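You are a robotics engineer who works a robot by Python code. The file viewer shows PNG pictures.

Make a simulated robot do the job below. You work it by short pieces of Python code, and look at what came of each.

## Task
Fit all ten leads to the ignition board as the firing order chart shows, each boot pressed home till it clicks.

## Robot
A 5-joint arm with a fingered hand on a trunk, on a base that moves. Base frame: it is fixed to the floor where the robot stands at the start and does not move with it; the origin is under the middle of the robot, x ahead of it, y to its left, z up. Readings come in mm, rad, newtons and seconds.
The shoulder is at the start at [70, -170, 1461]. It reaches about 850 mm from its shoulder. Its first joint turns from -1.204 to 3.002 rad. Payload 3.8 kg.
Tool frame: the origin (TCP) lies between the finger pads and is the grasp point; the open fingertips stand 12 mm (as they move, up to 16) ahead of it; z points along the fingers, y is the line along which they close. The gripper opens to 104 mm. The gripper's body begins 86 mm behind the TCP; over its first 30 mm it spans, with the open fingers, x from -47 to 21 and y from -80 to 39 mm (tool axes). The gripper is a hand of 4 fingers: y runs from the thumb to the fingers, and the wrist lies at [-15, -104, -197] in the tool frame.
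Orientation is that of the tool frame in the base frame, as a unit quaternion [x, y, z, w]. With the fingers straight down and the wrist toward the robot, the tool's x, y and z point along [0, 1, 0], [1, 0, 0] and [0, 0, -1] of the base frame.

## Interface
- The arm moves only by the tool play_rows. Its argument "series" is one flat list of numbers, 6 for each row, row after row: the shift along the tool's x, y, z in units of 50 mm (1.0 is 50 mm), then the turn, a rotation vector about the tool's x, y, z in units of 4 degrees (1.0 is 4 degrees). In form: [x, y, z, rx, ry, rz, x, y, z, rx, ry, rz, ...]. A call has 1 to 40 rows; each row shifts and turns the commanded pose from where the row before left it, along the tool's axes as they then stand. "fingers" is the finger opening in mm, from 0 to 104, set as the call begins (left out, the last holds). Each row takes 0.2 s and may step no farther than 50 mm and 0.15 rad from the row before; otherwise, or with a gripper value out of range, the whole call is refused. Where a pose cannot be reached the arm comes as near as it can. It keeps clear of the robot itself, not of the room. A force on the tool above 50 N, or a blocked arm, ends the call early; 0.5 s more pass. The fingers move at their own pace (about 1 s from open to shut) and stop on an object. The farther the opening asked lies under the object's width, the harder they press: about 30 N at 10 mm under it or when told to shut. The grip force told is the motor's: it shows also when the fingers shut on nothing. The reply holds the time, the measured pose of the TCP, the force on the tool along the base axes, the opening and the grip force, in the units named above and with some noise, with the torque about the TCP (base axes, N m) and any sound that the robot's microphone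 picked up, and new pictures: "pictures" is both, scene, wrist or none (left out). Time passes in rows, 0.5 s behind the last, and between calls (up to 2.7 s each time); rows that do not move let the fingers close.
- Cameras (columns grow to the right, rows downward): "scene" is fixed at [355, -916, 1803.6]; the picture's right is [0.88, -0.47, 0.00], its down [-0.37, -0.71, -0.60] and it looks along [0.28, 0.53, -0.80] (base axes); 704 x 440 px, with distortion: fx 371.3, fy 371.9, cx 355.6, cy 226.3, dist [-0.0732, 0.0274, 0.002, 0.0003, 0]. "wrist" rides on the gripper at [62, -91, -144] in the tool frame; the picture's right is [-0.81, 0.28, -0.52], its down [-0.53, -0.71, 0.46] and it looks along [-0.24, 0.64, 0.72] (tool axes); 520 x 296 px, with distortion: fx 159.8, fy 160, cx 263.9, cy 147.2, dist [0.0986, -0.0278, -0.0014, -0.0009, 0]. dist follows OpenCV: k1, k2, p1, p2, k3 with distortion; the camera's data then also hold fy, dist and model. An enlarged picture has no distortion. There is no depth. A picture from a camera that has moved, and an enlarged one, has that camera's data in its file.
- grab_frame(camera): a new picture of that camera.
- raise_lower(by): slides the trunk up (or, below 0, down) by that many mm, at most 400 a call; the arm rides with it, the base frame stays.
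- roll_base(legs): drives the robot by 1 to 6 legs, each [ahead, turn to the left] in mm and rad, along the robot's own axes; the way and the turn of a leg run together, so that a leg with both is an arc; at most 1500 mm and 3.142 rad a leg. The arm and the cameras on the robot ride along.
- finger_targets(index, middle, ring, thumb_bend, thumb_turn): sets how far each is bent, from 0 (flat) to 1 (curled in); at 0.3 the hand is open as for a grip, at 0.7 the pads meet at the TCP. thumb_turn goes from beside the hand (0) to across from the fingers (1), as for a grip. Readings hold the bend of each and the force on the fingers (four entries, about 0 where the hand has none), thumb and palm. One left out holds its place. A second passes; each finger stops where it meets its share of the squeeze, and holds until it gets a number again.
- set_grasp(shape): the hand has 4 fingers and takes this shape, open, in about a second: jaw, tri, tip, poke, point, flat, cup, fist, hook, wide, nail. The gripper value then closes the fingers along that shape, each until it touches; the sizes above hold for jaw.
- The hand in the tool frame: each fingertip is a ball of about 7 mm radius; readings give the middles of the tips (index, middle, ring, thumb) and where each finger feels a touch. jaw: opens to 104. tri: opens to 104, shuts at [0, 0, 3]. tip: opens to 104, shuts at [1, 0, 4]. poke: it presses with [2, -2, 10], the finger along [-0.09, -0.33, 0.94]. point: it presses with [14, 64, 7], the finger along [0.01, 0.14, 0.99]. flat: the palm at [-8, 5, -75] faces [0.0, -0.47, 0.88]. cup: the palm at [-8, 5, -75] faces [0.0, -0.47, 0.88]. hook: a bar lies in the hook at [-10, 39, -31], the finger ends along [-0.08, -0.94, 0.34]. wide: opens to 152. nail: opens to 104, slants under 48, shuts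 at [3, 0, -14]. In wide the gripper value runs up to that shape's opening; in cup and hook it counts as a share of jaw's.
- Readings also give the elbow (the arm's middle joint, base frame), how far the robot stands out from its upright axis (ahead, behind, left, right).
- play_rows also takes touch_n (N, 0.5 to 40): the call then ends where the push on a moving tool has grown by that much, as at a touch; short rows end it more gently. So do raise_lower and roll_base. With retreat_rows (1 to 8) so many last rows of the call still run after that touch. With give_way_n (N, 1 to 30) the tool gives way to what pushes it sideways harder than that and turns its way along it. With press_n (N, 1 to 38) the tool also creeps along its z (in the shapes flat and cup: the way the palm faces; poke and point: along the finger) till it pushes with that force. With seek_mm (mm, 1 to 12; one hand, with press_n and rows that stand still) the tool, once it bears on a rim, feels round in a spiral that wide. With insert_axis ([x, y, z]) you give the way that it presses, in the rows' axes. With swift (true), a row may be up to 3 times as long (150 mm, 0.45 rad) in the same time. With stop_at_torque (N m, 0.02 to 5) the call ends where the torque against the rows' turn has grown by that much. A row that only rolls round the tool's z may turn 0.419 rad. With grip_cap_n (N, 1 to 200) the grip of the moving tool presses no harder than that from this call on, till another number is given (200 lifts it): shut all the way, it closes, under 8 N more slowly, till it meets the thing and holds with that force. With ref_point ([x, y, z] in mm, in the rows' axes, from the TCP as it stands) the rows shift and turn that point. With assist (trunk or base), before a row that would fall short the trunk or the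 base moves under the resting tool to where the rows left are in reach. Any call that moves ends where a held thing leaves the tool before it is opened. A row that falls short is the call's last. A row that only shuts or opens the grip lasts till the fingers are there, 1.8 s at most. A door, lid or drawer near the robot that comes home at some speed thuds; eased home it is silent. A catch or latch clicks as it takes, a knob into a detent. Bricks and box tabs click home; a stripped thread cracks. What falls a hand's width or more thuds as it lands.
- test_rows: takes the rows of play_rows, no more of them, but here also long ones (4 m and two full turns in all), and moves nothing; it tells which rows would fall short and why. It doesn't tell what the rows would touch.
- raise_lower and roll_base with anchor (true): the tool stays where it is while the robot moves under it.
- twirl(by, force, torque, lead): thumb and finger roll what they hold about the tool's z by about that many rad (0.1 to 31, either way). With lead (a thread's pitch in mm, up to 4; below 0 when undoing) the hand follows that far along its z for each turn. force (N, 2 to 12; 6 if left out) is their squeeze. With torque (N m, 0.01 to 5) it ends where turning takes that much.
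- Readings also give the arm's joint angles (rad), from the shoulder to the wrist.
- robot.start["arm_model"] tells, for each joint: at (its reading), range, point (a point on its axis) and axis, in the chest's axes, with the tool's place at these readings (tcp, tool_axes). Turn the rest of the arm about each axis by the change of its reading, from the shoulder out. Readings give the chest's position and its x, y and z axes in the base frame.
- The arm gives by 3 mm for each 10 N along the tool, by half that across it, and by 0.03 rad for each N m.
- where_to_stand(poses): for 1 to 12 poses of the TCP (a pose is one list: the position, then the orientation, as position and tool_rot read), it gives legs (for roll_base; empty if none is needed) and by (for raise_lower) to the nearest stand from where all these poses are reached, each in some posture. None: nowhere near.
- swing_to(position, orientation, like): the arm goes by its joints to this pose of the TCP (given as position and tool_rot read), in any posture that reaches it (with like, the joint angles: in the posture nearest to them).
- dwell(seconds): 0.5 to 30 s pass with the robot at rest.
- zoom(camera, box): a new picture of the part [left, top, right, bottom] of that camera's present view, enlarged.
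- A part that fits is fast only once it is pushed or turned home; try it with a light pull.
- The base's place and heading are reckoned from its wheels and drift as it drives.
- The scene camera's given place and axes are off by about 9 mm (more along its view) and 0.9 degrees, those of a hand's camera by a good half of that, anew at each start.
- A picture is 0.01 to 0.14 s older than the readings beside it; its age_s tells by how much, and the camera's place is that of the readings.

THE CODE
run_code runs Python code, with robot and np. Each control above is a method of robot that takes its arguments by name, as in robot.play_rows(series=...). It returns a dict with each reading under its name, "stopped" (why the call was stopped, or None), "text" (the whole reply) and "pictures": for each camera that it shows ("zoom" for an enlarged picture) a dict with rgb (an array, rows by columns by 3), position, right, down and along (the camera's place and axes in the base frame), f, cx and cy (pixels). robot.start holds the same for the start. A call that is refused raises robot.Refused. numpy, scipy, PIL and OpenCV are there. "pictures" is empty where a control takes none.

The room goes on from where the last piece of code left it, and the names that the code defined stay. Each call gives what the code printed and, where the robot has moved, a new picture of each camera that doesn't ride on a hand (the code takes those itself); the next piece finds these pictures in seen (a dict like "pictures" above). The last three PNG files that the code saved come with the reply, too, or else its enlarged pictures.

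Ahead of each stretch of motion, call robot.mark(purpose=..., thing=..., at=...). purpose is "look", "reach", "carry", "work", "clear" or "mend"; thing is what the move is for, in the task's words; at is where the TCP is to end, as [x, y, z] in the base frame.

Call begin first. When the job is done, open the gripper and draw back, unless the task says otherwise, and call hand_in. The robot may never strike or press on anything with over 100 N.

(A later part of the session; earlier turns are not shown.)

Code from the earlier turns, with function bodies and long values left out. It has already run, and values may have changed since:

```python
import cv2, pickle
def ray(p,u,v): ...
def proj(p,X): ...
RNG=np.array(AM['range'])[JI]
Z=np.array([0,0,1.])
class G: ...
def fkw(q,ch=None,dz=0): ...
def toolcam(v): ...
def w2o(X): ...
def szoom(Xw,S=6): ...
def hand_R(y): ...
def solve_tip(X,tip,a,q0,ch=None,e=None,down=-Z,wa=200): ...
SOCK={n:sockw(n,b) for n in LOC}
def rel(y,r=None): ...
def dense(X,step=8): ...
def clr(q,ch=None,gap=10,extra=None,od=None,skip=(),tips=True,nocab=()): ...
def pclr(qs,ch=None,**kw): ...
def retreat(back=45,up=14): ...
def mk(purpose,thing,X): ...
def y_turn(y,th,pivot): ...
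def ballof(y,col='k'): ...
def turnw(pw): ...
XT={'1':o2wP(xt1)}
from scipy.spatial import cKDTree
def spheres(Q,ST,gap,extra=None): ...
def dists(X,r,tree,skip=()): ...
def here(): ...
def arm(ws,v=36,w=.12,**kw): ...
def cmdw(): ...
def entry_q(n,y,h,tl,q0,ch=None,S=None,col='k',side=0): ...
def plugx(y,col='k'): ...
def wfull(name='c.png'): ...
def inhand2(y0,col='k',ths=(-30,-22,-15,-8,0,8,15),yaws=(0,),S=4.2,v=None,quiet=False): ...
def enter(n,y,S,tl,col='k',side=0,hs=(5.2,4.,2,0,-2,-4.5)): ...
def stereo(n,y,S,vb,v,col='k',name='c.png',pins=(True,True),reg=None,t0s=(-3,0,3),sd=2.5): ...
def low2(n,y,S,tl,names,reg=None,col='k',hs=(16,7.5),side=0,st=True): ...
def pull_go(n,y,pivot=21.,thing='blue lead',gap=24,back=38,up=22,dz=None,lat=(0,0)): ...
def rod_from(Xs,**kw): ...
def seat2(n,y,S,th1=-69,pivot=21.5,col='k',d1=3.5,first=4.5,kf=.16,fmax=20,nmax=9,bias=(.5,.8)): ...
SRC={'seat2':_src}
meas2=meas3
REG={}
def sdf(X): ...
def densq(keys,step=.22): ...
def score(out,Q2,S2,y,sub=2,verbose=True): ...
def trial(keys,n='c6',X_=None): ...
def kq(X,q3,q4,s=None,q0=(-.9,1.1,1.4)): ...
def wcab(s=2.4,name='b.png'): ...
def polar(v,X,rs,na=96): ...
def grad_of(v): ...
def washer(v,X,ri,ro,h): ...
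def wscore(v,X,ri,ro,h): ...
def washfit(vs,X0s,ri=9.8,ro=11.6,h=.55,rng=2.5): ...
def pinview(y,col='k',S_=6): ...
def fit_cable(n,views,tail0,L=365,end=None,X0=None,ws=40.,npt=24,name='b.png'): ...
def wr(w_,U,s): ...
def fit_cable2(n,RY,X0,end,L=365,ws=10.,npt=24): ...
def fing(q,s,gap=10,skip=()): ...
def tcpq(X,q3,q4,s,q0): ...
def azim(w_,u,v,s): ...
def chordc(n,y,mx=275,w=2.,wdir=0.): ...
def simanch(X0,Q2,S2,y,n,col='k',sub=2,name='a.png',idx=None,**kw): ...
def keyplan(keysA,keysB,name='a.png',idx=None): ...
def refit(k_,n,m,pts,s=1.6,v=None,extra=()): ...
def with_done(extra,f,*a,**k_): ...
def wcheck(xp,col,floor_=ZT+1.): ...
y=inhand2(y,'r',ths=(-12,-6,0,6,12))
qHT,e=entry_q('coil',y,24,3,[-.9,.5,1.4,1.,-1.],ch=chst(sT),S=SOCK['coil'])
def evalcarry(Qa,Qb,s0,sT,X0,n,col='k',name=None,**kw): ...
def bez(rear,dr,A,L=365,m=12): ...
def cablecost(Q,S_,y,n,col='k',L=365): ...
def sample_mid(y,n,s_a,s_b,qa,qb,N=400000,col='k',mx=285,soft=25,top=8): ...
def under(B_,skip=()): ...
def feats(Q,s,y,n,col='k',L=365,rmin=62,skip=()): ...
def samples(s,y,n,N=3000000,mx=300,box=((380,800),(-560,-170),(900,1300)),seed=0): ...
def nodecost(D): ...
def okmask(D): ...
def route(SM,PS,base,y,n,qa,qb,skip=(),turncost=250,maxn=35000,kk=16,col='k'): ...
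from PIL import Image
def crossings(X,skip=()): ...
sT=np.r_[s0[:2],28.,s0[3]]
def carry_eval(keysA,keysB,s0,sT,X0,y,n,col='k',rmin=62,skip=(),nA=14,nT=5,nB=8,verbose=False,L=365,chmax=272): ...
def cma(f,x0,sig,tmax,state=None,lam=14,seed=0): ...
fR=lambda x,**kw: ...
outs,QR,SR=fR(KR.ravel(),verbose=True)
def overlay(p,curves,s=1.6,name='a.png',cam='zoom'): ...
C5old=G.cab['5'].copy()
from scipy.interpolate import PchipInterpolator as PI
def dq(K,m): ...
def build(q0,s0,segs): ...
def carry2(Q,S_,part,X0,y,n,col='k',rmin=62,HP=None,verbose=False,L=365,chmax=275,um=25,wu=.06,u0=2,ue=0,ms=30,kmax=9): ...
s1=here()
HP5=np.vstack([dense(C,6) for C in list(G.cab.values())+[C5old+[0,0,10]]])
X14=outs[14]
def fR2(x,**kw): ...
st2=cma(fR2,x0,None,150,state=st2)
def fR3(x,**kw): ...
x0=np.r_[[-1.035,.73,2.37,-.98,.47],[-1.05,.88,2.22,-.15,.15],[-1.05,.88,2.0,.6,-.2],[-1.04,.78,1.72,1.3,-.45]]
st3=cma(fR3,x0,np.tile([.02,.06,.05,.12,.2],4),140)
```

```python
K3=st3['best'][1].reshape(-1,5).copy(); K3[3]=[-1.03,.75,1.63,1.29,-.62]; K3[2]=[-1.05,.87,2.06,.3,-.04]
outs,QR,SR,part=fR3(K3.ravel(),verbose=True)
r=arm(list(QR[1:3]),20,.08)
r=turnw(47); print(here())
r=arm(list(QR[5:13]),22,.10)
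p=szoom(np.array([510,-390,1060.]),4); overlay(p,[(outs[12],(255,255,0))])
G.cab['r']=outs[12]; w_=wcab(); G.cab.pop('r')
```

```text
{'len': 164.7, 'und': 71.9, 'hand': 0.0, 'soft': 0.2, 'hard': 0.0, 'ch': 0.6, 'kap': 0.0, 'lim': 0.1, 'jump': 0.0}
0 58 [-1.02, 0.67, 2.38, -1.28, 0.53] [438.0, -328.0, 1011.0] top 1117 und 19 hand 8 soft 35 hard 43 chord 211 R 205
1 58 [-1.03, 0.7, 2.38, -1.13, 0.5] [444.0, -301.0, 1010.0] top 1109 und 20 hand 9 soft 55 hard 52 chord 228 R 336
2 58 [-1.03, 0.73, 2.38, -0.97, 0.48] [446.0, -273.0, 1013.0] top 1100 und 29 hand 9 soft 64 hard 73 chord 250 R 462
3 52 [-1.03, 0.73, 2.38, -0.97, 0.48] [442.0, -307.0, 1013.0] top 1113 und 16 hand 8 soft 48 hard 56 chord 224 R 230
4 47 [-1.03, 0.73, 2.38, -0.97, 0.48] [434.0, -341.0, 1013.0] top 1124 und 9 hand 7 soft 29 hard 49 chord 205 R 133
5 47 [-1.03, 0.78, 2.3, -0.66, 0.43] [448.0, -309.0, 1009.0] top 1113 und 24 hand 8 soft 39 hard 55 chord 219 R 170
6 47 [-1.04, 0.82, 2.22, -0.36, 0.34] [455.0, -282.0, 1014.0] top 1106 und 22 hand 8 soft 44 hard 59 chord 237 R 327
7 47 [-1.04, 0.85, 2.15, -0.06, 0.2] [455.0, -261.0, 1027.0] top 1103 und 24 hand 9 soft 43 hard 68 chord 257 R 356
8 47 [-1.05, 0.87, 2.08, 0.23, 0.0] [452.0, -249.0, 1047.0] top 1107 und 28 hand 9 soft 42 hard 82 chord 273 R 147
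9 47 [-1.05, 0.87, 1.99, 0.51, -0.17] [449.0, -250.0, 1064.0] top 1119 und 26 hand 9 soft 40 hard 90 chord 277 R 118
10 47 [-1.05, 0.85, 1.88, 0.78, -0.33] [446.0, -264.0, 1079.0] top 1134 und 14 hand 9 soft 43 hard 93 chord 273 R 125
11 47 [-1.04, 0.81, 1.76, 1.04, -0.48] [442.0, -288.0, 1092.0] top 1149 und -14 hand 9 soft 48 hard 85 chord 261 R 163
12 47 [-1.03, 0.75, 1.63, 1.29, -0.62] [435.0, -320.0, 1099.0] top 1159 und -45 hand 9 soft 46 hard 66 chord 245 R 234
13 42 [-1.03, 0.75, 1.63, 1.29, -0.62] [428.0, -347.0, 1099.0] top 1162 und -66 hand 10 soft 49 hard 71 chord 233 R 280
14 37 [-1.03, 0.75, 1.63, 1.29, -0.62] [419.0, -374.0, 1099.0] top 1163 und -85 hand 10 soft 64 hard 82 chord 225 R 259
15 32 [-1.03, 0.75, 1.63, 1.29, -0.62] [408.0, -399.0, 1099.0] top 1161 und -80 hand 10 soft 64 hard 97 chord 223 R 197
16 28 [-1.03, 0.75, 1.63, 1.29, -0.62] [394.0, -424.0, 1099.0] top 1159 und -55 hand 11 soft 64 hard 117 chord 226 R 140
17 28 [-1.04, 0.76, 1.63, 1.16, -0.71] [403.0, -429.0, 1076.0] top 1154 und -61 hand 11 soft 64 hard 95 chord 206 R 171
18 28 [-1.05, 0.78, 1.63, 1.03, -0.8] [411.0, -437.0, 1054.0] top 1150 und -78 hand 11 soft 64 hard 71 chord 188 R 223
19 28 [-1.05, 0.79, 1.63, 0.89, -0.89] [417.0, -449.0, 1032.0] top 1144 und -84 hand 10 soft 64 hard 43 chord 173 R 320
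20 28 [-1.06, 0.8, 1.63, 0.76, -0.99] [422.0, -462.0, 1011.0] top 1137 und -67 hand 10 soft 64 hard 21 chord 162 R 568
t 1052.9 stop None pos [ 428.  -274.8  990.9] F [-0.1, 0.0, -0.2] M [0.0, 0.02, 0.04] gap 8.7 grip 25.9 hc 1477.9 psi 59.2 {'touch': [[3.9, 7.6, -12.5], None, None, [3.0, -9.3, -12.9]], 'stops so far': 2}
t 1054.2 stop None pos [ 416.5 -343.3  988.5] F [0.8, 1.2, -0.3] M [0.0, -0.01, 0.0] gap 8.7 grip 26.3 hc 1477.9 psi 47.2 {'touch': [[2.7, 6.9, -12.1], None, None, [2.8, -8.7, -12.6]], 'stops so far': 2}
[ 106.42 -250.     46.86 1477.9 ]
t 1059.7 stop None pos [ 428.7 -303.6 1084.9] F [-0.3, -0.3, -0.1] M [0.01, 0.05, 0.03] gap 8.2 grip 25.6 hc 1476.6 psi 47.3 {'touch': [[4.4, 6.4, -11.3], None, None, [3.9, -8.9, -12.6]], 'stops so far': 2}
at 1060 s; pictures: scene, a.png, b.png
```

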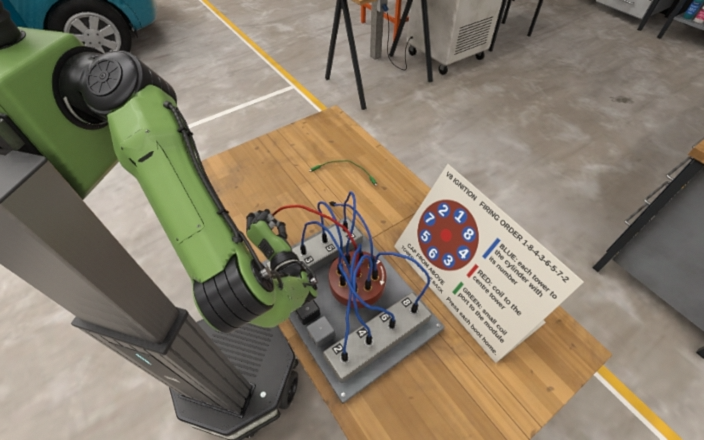

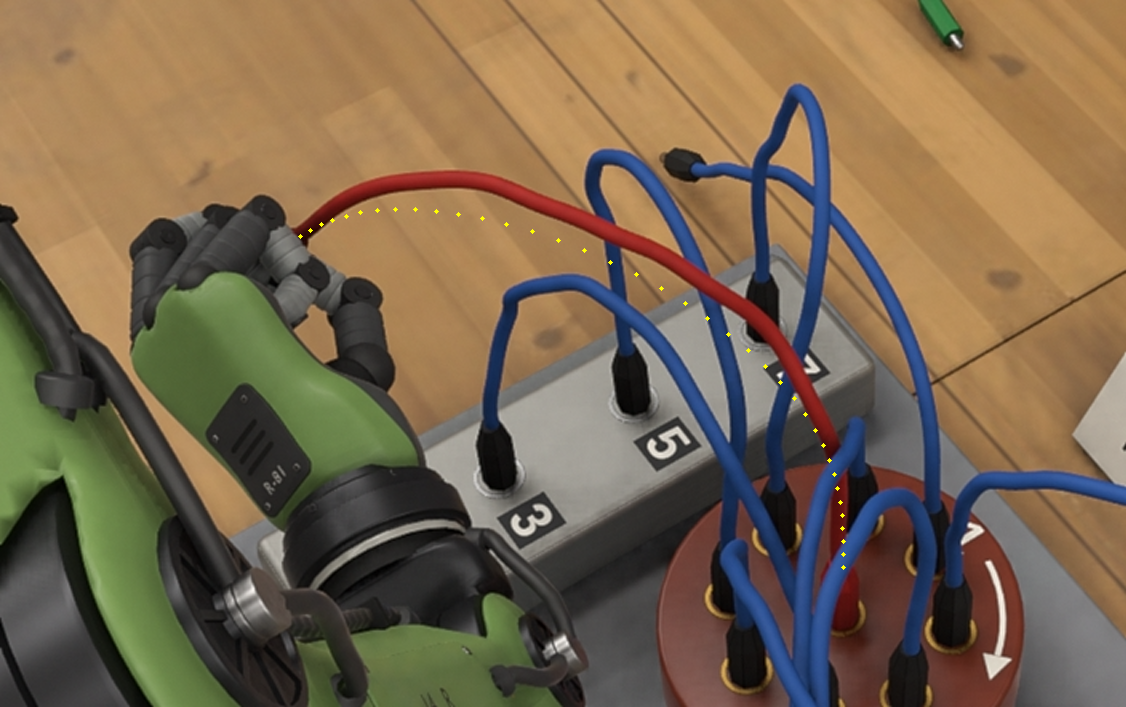

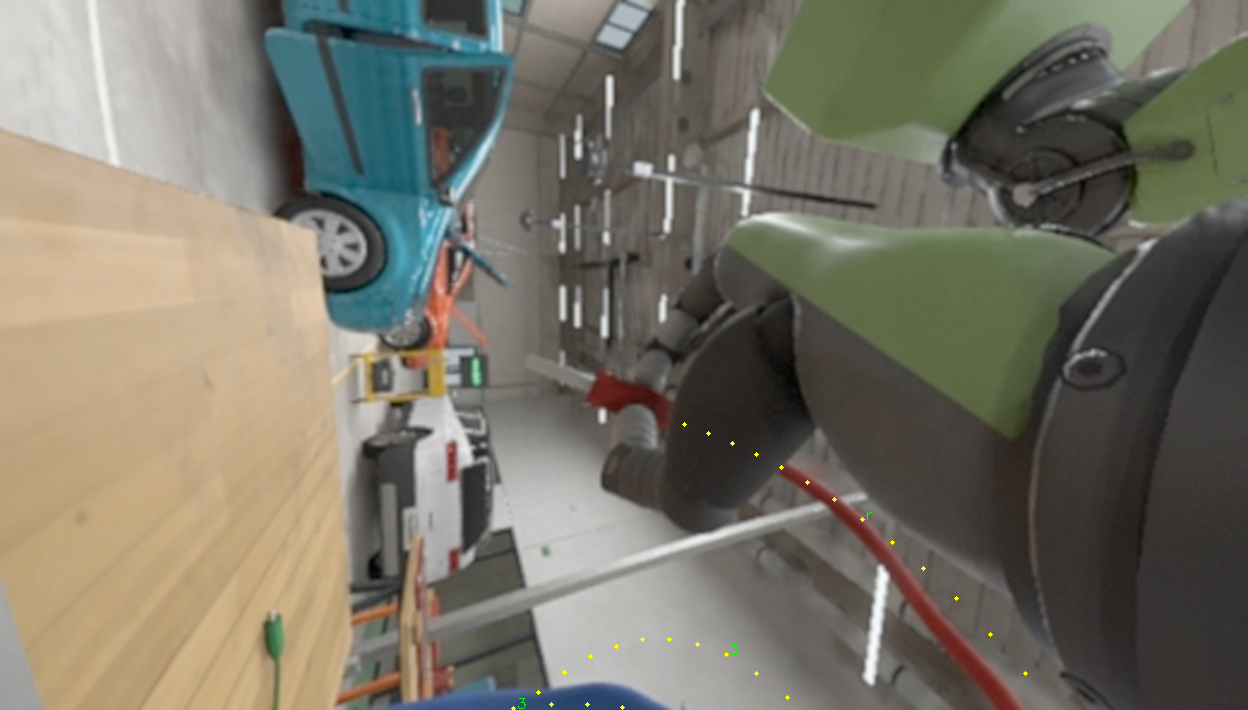

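```python
G.cab['5']=C5old
print(SRC['stereo']); print(SRC['seat2'])
```

```text
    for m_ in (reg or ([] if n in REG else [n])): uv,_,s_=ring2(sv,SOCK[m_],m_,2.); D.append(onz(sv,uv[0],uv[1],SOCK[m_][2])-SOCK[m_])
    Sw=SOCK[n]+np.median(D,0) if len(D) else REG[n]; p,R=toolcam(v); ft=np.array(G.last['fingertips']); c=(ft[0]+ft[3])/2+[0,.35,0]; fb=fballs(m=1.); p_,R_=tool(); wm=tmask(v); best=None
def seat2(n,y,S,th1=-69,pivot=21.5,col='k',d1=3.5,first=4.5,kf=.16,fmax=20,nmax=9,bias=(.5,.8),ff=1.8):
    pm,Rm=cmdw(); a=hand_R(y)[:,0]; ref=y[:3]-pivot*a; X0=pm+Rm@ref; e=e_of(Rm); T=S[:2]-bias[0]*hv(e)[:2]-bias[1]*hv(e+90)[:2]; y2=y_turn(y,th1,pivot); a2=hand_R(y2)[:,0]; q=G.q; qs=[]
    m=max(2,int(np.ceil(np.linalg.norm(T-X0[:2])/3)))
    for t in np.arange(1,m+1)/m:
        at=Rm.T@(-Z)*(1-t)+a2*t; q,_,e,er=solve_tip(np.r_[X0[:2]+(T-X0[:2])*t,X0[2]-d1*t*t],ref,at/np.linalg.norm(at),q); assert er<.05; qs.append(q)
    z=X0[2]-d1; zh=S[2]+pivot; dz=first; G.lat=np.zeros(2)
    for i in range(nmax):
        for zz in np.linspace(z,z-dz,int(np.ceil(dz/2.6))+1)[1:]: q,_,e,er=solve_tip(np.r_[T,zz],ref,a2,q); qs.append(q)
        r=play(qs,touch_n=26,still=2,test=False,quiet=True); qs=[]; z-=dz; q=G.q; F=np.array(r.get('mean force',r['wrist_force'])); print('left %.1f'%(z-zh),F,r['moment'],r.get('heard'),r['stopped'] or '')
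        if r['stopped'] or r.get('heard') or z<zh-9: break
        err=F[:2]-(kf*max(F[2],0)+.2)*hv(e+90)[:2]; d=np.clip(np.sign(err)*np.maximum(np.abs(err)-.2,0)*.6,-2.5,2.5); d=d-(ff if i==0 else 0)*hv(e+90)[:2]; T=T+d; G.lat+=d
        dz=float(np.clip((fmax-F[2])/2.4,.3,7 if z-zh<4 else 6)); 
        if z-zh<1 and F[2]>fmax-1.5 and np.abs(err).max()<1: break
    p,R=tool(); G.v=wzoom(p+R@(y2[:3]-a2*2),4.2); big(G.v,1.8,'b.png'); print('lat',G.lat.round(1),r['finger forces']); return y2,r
at 1060 s; pictures: none, as the robot has not moved
```

```python
r=turnw(28); print(here())
y_=inhand2(y,'r'); print(y_); 
p=szoom(np.array([490,-430,1060.]),4); overlay(p,[(outs[16],(255,255,0))])
```

```text
t 1061.3 stop None pos [ 393.7 -412.7 1084.5] F [0.4, 0.2, -0.8] M [0.0, 0.04, 0.01] gap 8.2 grip 25.5 hc 1477.2 psi 27.5 {'touch': [[3.3, 5.7, -11.0], None, None, [3.4, -9.5, -13.0]], 'stops so far': 2}
[ 105.82 -249.7    27.38 1477.2 ]
in hand [ 22.3  -0.8  -5.3 -72.6  -0.  -31.9] ([83], 0.13)
[ 22.32  -0.82  -5.31 -72.62  -0.   -31.89]
at 1061 s; pictures: scene, a.png
```

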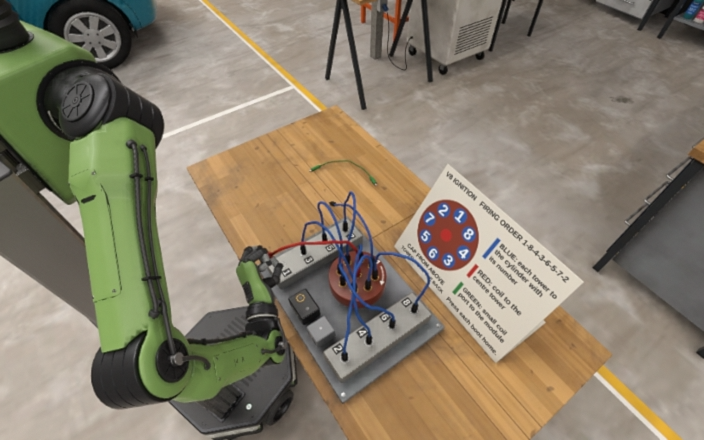

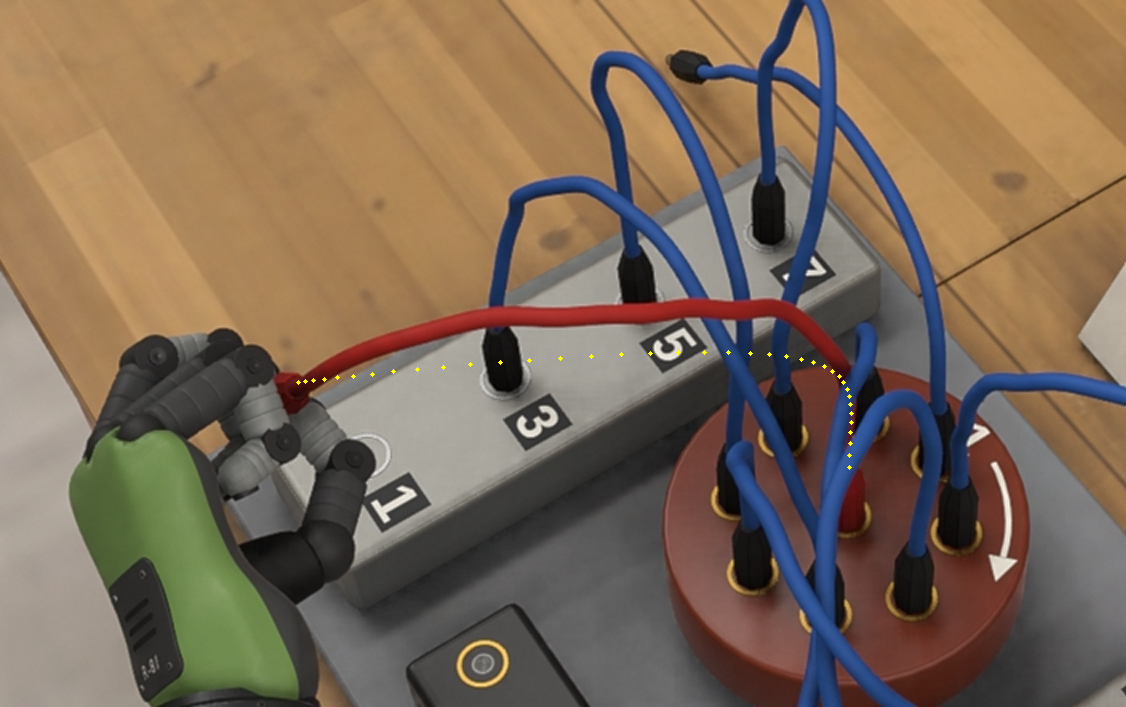

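```python
rel(y_); y=y_.copy(); y[5]=0
for tl in (-4,0,4):
    for h in (24,8,-4):
        q,e=entry_q('coil',y,h,tl,qHT,col='r'); print(tl,h,q.round(3),'e %.0f'%e,clr(q,extra=None),'hp %.0f'%np.degrees(np.arcsin(-fkw(q)[1][2,2])))
y2=y_turn(y,-69,21.5); ref=y[:3]-21.5*hand_R(y)[:,0]
q,_,e,er=solve_tip(w2o(SOCK['coil'])+[0,0,21.5-6],ref,hand_R(y2)[:,0],q); print(q.round(3),e,er,clr(q))
```

```text
index back 20.0 boot outward by 2.1 side 11.9
   middle back 44.6 boot outward by 42.6 side -0.7
   thumb back 20.6 boot outward by 3.6 side -12.6
-4 24 [-1.02  0.78  1.6   0.81 -0.95] e 22 ((64.3, 'idx1', 'coil'), (85.6, 'th1', '6')) hp 21
-4 8 [-0.98  0.69  1.57  0.78 -0.96] e 17 ((48.5, 'idx1', 'coil'), (88.8, 'th1', '6')) hp 21
-4 -4 [-0.95  0.64  1.54  0.77 -0.97] e 13 ((36.8, 'idx1', 'coil'), (92.0, 'th1', '6')) hp 21
0 24 [-1.    0.73  1.56  0.88 -1.01] e 21 ((64.2, 'idx1', 'coil'), (89.4, 'th1', '6')) hp 17
0 8 [-0.96  0.65  1.52  0.86 -1.02] e 16 ((48.4, 'idx1', 'coil'), (92.5, 'th1', '6')) hp 17
0 -4 [-0.93  0.6   1.49  0.85 -1.03] e 13 ((36.7, 'idx1', 'coil'), (95.5, 'th1', '6')) hp 17
4 24 [-0.98  0.68  1.51  0.95 -1.06] e 20 ((63.9, 'idx1', 'coil'), (93.4, 'th1', '6')) hp 13
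4 8 [-0.94  0.61  1.47  0.94 -1.08] e 15 ((48.1, 'idx1', 'coil'), (96.3, 'th1', '6')) hp 13
4 -4 [-0.91  0.56  1.43  0.93 -1.09] e 13 ((36.4, 'idx1', 'coil'), (99.3, 'th1', '6')) hp 13
[-0.88  0.53  1.44  0.78 -1.  ] 7.021920898642803 5.156317728349791e-06 ((8.1, 'idx0', 'coil'), (103.6, 'idx2', '3'))
at 1061 s; pictures: none, as the robot has not moved
```

```python
TL=-1; qH,e=entry_q('coil',y,24,TL,qHT,col='r'); qH2,_=entry_q('coil',y,42,TL,qH,col='r')
ws=list(dq([G.q,(G.q+qH2)/2+[0,0,0.01,0,0],qH2,qH],6)[1:]); print(pclr(ws,extra=plugx(y,'r')))
r=arm(ws,20,.09,still=1)
y_=inhand2(y,'r'); rel(y_); wfull()
```

```text
((20.7, 'plug', 'coil', 5), (83.9, 'th1', '6', 3))
t 1064.0 stop None pos [ 429.9 -462.7  989.9] F [-0.3, 0.2, 0.0] M [-0.03, 0.01, -0.01] gap 8.2 grip 26.2 hc 1478.6 psi 27.5 {'touch': [[2.2, 6.1, -11.0], None, None, [4.0, -8.5, -13.2]], 'stops so far': 2}
in hand [ 20.8   0.6  -2.5 -65.6   3.  -24.2] ([84], 0.21)
   index back 19.3 boot outward by 2.9 side 11.5
   middle back 49.3 boot outward by 40.0 side 0.4
   thumb back 21.9 boot outward by 4.6 side -12.2
at 1064 s; pictures: scene, a.png, c.png
```

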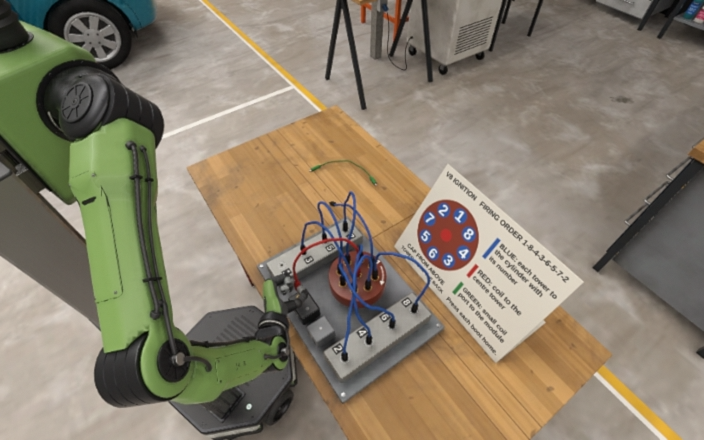

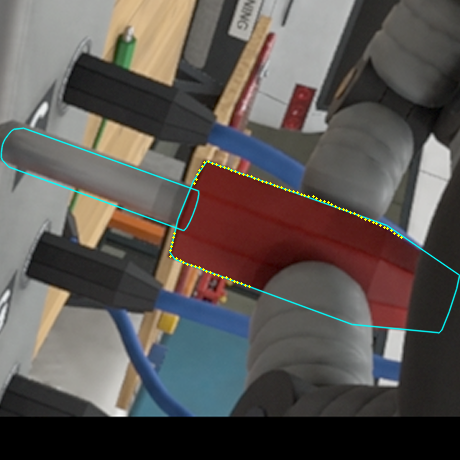

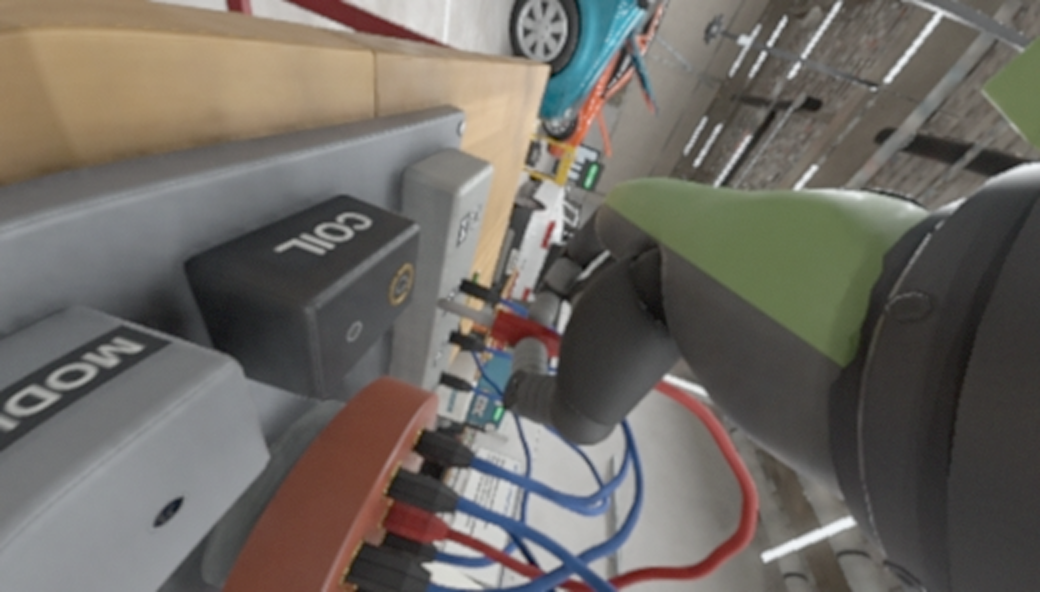

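```python
y=y_.copy()
y,S=meas2('coil',y,['coil','coilS','mod'],'r'); print(S-w2o(SOCK['coil']))
ys,Ss=stereo('coil',y,S,G.vb,G.v,'r')
```

```text
board [-0.9  2.1  0.4  2.7  0.3  0.6] [('coil', np.float64(0.43), np.float64(-1.4), 0.1), ('coilS', np.float64(0.47), np.float64(-0.1), 0.2), ('mod', np.float64(0.39), np.float64(-4.5), 0.0)]
y [ 20.9   0.6  -2.6 -66.7   2.9 -24.3] [84] 0.34 ball-S [ 4.9  3.2 23.6] dir [ 0.06  0.08 -1.  ] Sz 1.7
[ 0.44 -0.91  1.67]
stereo y [ 22.   -0.6  -4.6 -71.7  -0.5   4.2] t 1.1 [-0.1  0.1  0.1] [126, 82] 165 ball-S [ 1.1 -2.  23.5] dir [ 0.   -0.01 -1.  ]
at 1064 s; pictures: a.png, c.png
```

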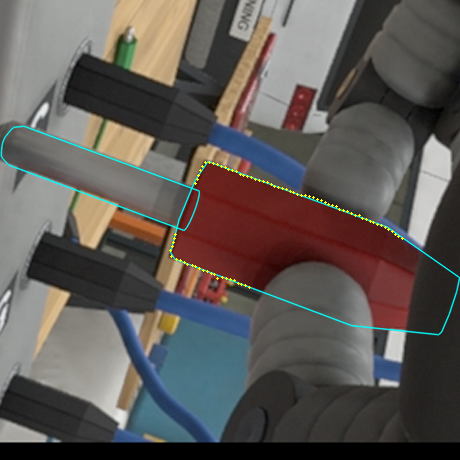

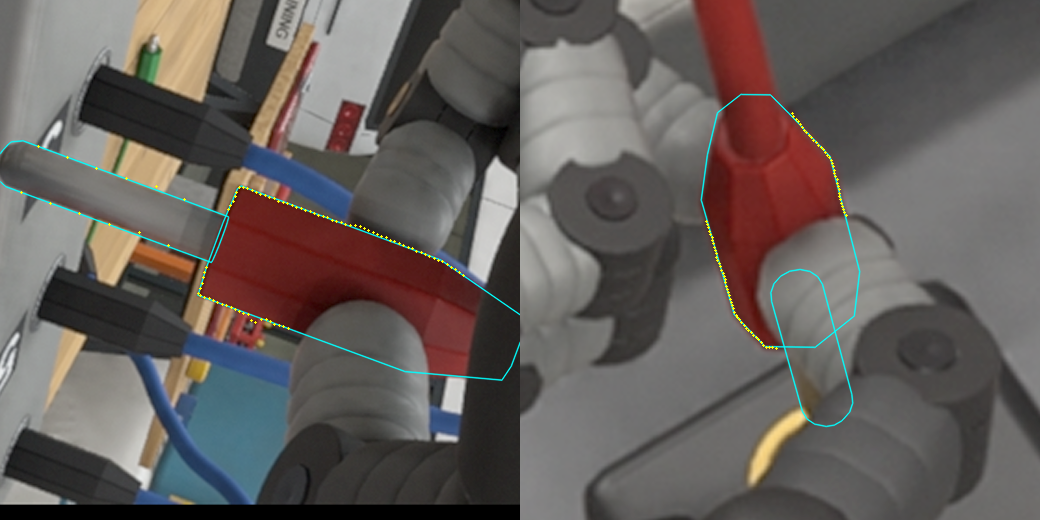

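```python
y,S=low2('coil',ys,Ss,TL,['coil','coilS','mod'],col='r')
```

```text
e 16 ((49.4, 'idx1', 'coil'), (91.0, 'th1', '6'))
t 1065.5 stop None pos [ 431.7 -462.2  973. ] F [-0.8, 0.4, -0.4] M [0.0, 0.02, 0.0] gap 8.2 grip 26.0 hc 1475.6 psi 27.5 {'touch': [[1.9, 5.6, -10.9], None, None, [4.0, -8.3, -13.5]], 'stops so far': 2}
board [-0.1 -2.   2.   0.3  0.   5.4] [('coil', np.float64(0.37), np.float64(-1.4), 0.4), ('coilS', np.float64(0.39), np.float64(0.5), 0.4), ('mod', np.float64(0.43), np.float64(-6.2), 0.0)]
y [ 22.2  -1.2  -4.8 -70.9  -0.7   2.3] [83] 0.16 ball-S [3.5 1.6 6.6] dir [-0. -0. -1.] Sz 0.6
stereo y [ 22.2  -1.1  -5.1 -71.   -0.3   5.9] t 2.5 [ 0.3 -0.2 -0.1] [112, 89] 142 ball-S [ 1.6 -0.   7.3] dir [-0.01  0.   -1.  ]
at 1066 s; pictures: scene, a.png, b.png, c.png
```

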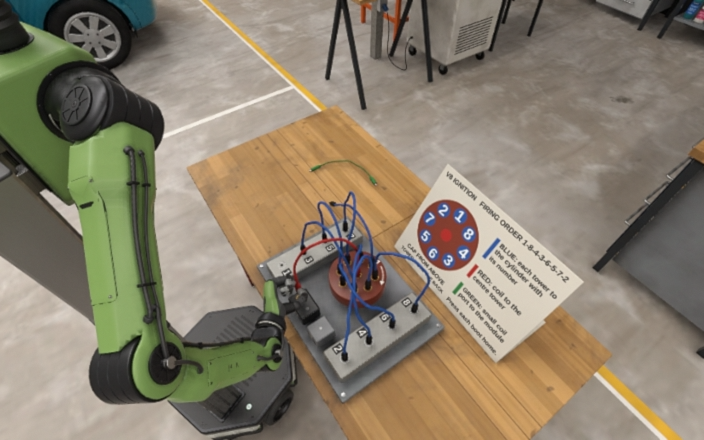

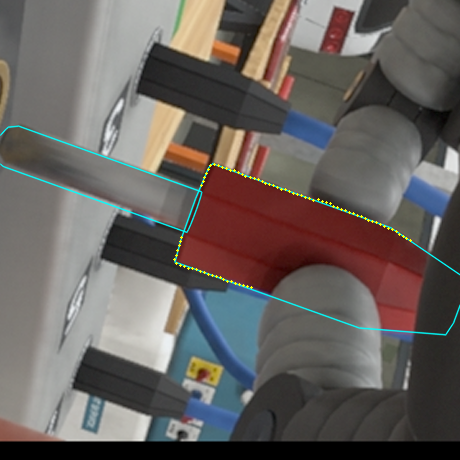

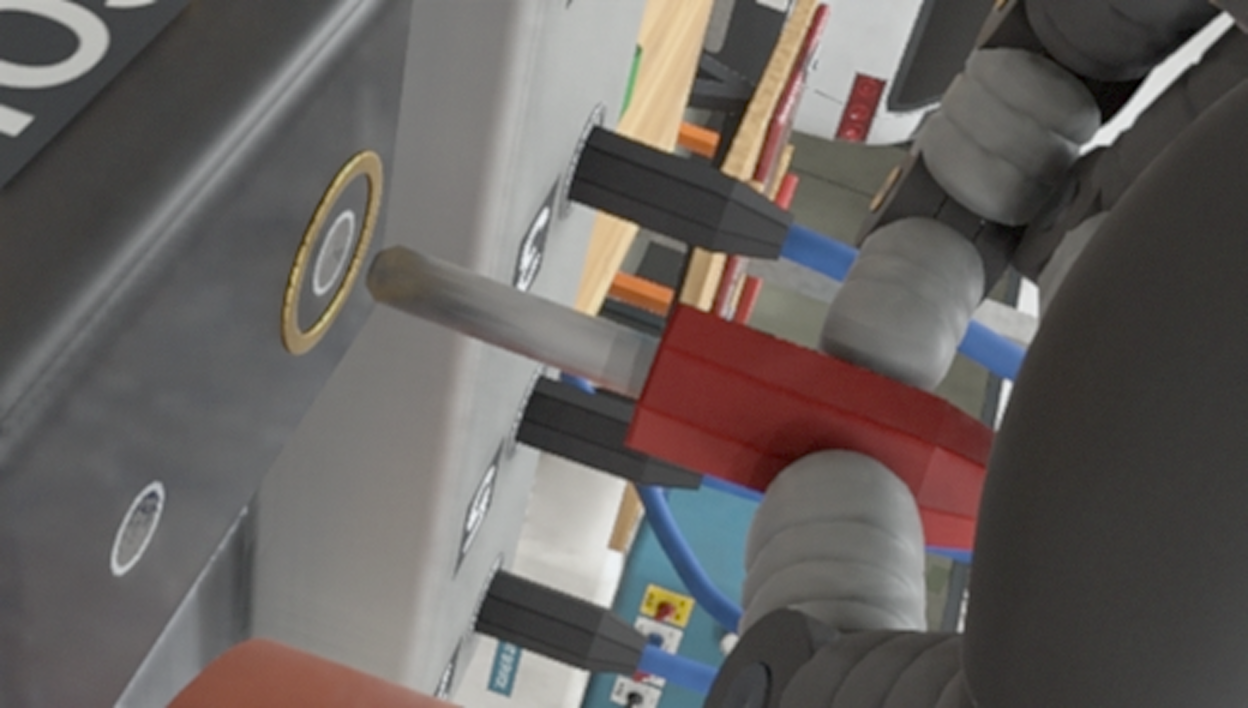

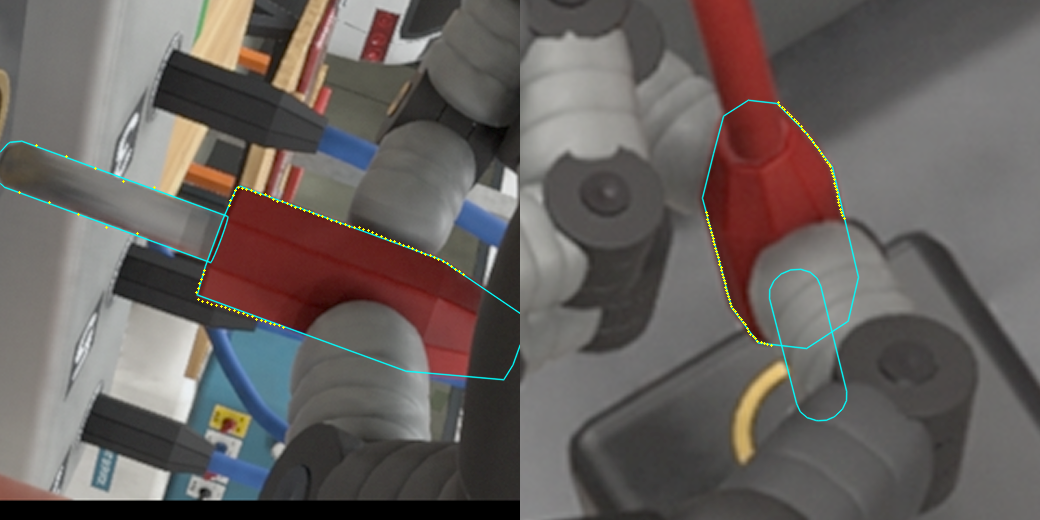

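```python
pm,Rm=cmdw(); v=G.v; pv,Rv=toolcam(v)
def towr(X): return pv+Rv@(Rm.T@(X-pm))
for nm_,yy in (('now',y),('hover',ys)):
    bl,a=ballof(yy,'r'); print(nm_,(proj(v,(pv+Rv@bl)[None])*2.4).round(1),(pm+Rm@bl-S).round(1))
print('S',(proj(v,towr(S)[None])*2.4).round(1),'S+7',(proj(v,towr(S+[0,0,7.3])[None])*2.4).round(1))
sv=szoom(SOCK['coil']+[0,0,10],6); t=np.linspace(0,2*np.pi,40); im=cv2.resize(sv['rgb'],None,fx=6,fy=6,interpolation=cv2.INTER_CUBIC)
for rr in (11.,13.):
    for u in proj(sv,REG['coil']+np.c_[np.cos(t),np.sin(t),0*t]*rr)*6+2.5: cv2.circle(im,(int(u[0]),int(u[1])),2,(0,255,255),-1)
c=(proj(sv,REG['coil'][None])[0]*6).astype(int); Image.fromarray(im[c[1]-400:c[1]+300,c[0]-400:c[0]+400]).save('a.png')
```

```text
now [[397.7 276.9]] [ 1.6 -0.   7.3]
hover [[399.5 275.8]] [1.7 0.4 7.4]
S [[330.2 239.2]] S+7 [[400.  264.1]]
at 1066 s; pictures: a.png
```

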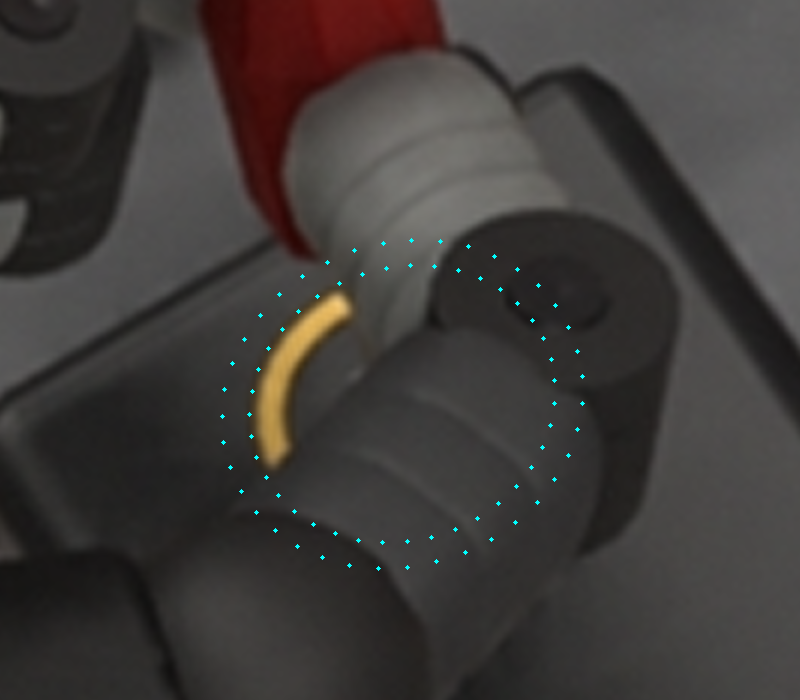

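```python
def snap_S(S,uv,v=None,s=2.4):
    v=v or G.v; pm,Rm=cmdw(); pv,Rv=toolcam(v); o,d=ray(v,(uv[0]-(s-1)/2)/s,(uv[1]-(s-1)/2)/s); o=pm+Rm@(Rv.T@(o-pv)); d=Rm@(Rv.T@d); return o+d*((S-o)@d)
S1=snap_S(S,(334.5,253)); bl,a=ballof(y,'r'); print((S1-S).round(2),(pm+Rm@bl-S1).round(1)); S=S1
mk('work','red lead into the coil',S+[0,0,20])
r=enter('coil',y,S,TL,'r')
```

```text
[ 0.97 -0.54  0.75] [0.6 0.5 6.6]
t 1067.3 stop None pos [ 430.7 -462.1  963.6] F [-0.6, -0.1, -0.4] M [-0.01, -0.01, 0.02] gap 8.2 grip 26.0 hc 1478.1 psi 27.5 {'touch': [[2.6, 5.9, -11.5], None, None, [3.9, -8.8, -13.4]], 'stops so far': 2}
ball-S [ 0.  -0.5 -3.4]
at 1067 s; pictures: scene, b.png
```

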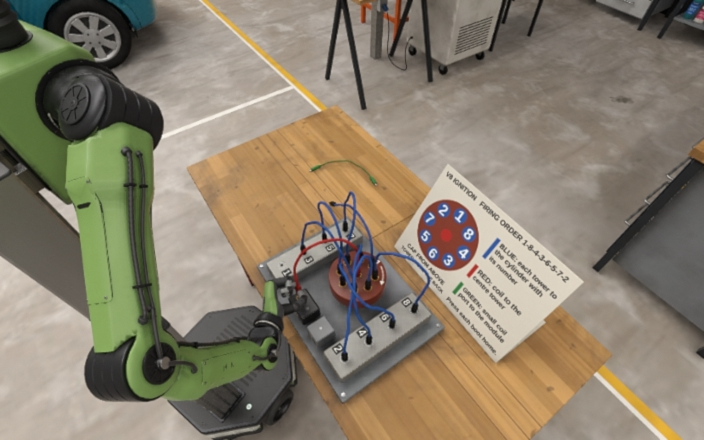

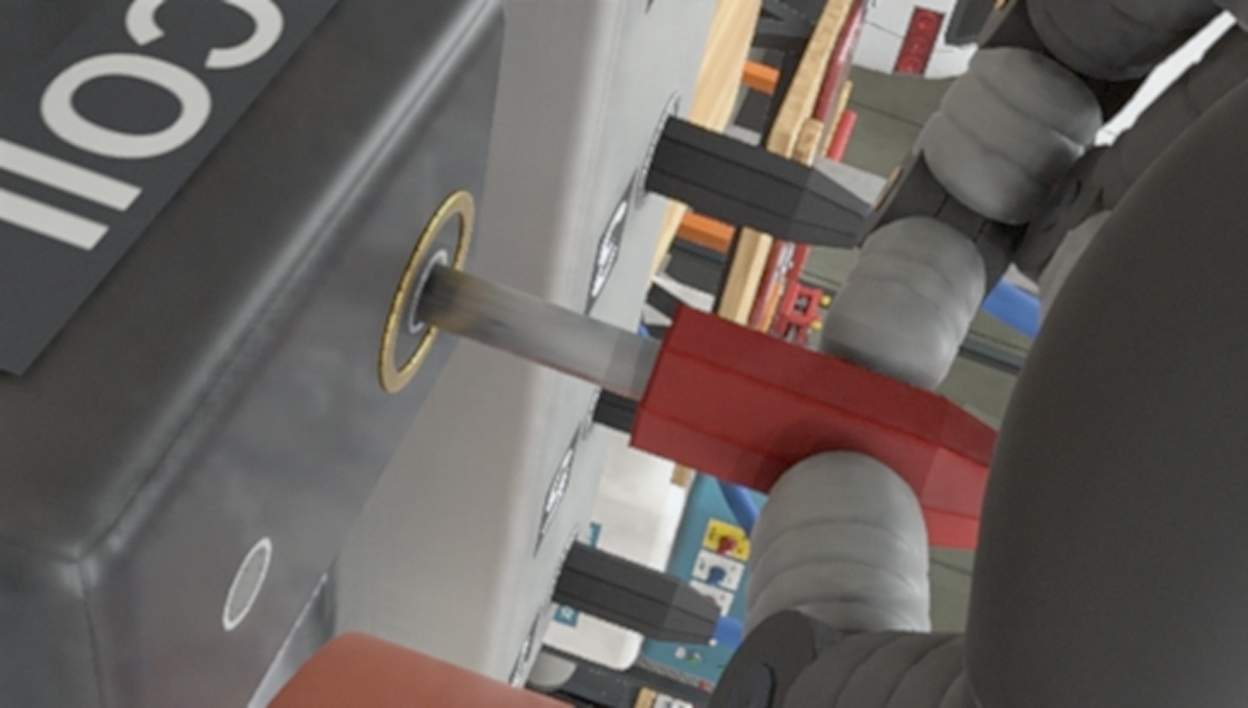

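```python
rel(y)
y2,r=seat2('coil',y,S,-69,20.6,'r')
```

```text
index back 20.1 boot outward by 1.8 side 12.1
   middle back 45.8 boot outward by 41.5 side -0.7
   thumb back 20.2 boot outward by 3.2 side -12.7
left 15.5 [-0.01  0.3   4.5 ] [-0.01, 0.04, -0.01] None 
left 9.5 [-0.35  0.95  5.92] [0.06, 0.08, -0.01] None 
left 3.6 [-0.05  1.43 12.03] [0.06, 0.15, -0.02] None 
left 0.3 [ 0.89 -1.55 13.5 ] [0.0, 0.16, 0.01] None 
left -2.4 [-0.46  2.    9.63] [0.02, 0.12, 0.01] None 
left -6.7 [-0.44  0.28 17.14] [0.06, 0.19, -0.02] snap 
lat [ 1.  -4.5] [26.1, 0.0, 0.0, 0.0, 26.8, 0.0]
at 1075 s; pictures: scene, b.png
```

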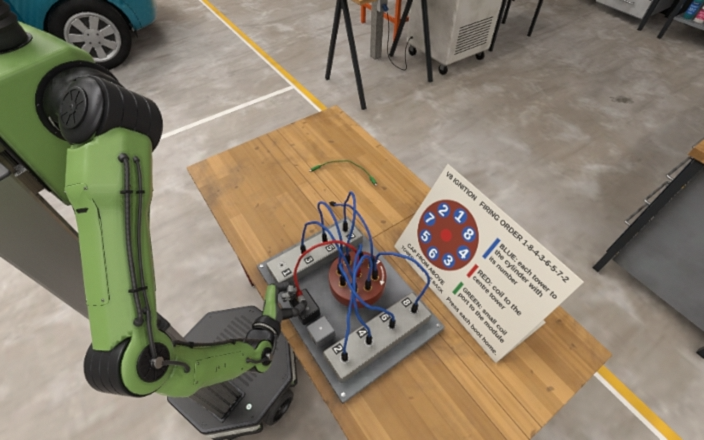

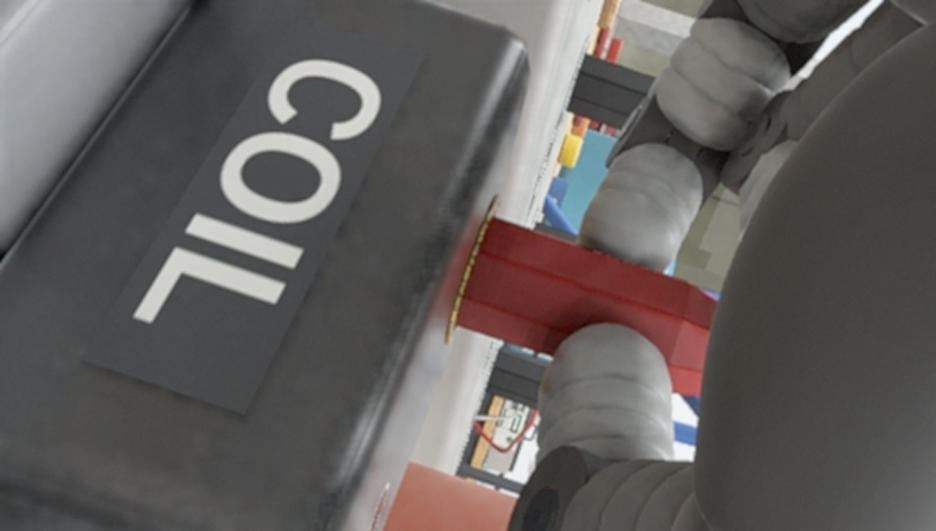

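```python
ws=retreat(40,16); print(np.round(ws,2)); print(pclr(ws,gap=24))
```

```text
[[-0.93  0.55  1.45  0.83 -1.  ]
 [-0.99  0.56  1.47  0.89 -1.02]]
((14.5, 'th1', 'coil', 0), (115.7, 'idx2', '3', 0))
at 1075 s; pictures: none, as the robot has not moved
```

```python
ok=pull_go('coil',y2,20.6,'red lead',dz=(-3.2,-6,-8),lat=(-.5,2.2),gap=26,back=40,up=16); print(ok)
p=szoom(np.array([520,-420,1020.]),3.6); Image.fromarray(cv2.resize(p['rgb'],None,fx=1.6,fy=1.6,interpolation=cv2.INTER_CUBIC)).save('a.png'); wfull()
```

```text
t 1075.6 stop None pos [ 431.9 -464.5  939.9] F [-0.2, 7.0, -13.5] M [0.03, -0.16, -0.06] gap 8.2 grip 26.1 hc 1479.8 psi 27.5 {'mean force': [-1.13, 7.13, -12.76], 'touch': [[3.6, 6.6, -11.4], None, None, [3.1, -7.3, -14.0]], 'stops so far': 2}
((10.9, 'idx0', 'boot coil', 0), (114.3, 'th1', '6', 0))
t 1077.8 stop None pos [ 390.6 -470.5  962.5] F [0.1, -0.1, -0.5] M [-0.01, -0.03, 0.01] gap 26.4 grip 0.1 hc 1478.6 psi 27.5 {'stops so far': 2}
True
at 1078 s; pictures: scene, a.png, c.png
```

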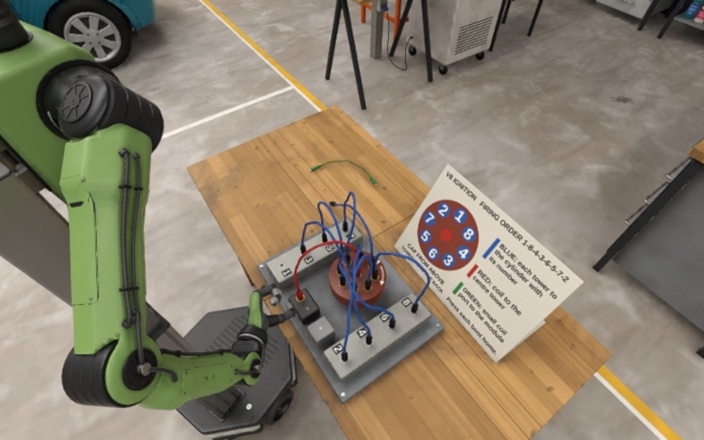

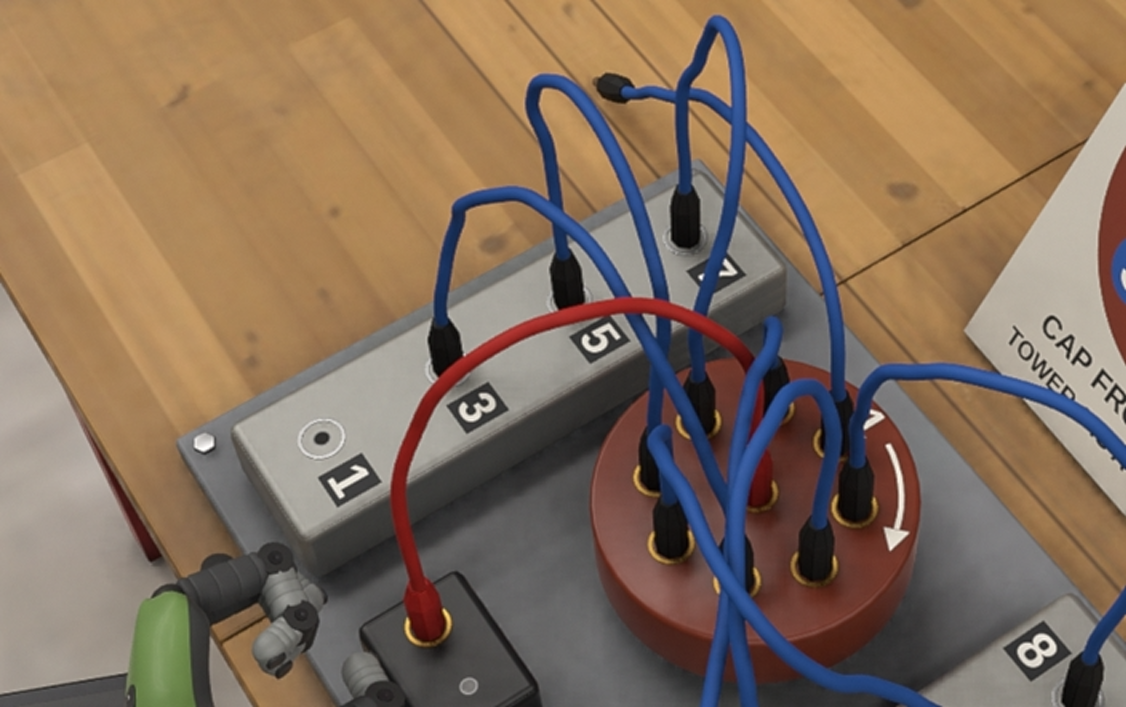

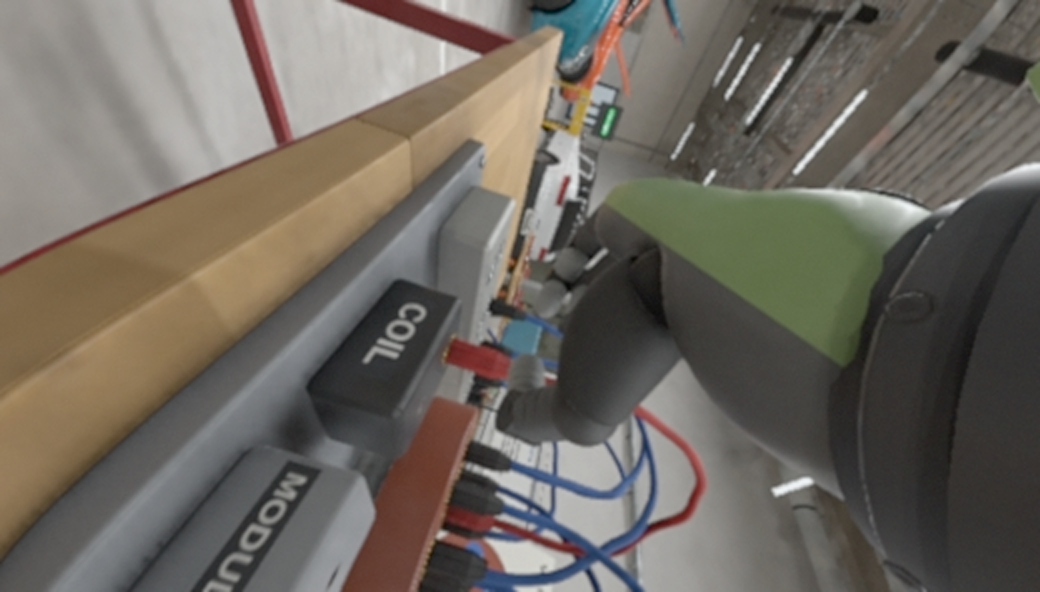

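```python
sv=p
refit('r','C','coil',[(416,580),(404,530),(400,490),(408,445),(430,400),(470,360),(520,330),(580,312),(640,304),(690,318),(725,340),(750,365),(765,420)],s=1.6,v=p)
print(G.cab['r'][::4].round().tolist())
overlay(p,[(C,(255,255,0)) for C in G.cab.values()])
print(XT['1'],G.done)
```

```text
cost 33.3
r top [ 499. -460. 1110.]
[[581.0, -481.0, 985.0], [583.0, -483.0, 1017.0], [579.0, -480.0, 1048.0], [566.0, -475.0, 1076.0], [544.0, -467.0, 1098.0], [515.0, -462.0, 1109.0], [483.0, -459.0, 1108.0], [455.0, -459.0, 1095.0], [436.0, -462.0, 1070.0], [427.0, -464.0, 1039.0], [425.0, -463.0, 1008.0], [425.0, -461.0, 976.0]]
[ 649.33 -182.4   880.74   89.74   39.6     0.84] ['T1', 'c8', 'T8', 'T4', 'c4', 'T2', 'c2', 'C', 'T7', 'c7', 'T5', 'c5', 'c3', 'T3', 'c6', 'T6', 'coil']
at 1078 s; pictures: a.png
```

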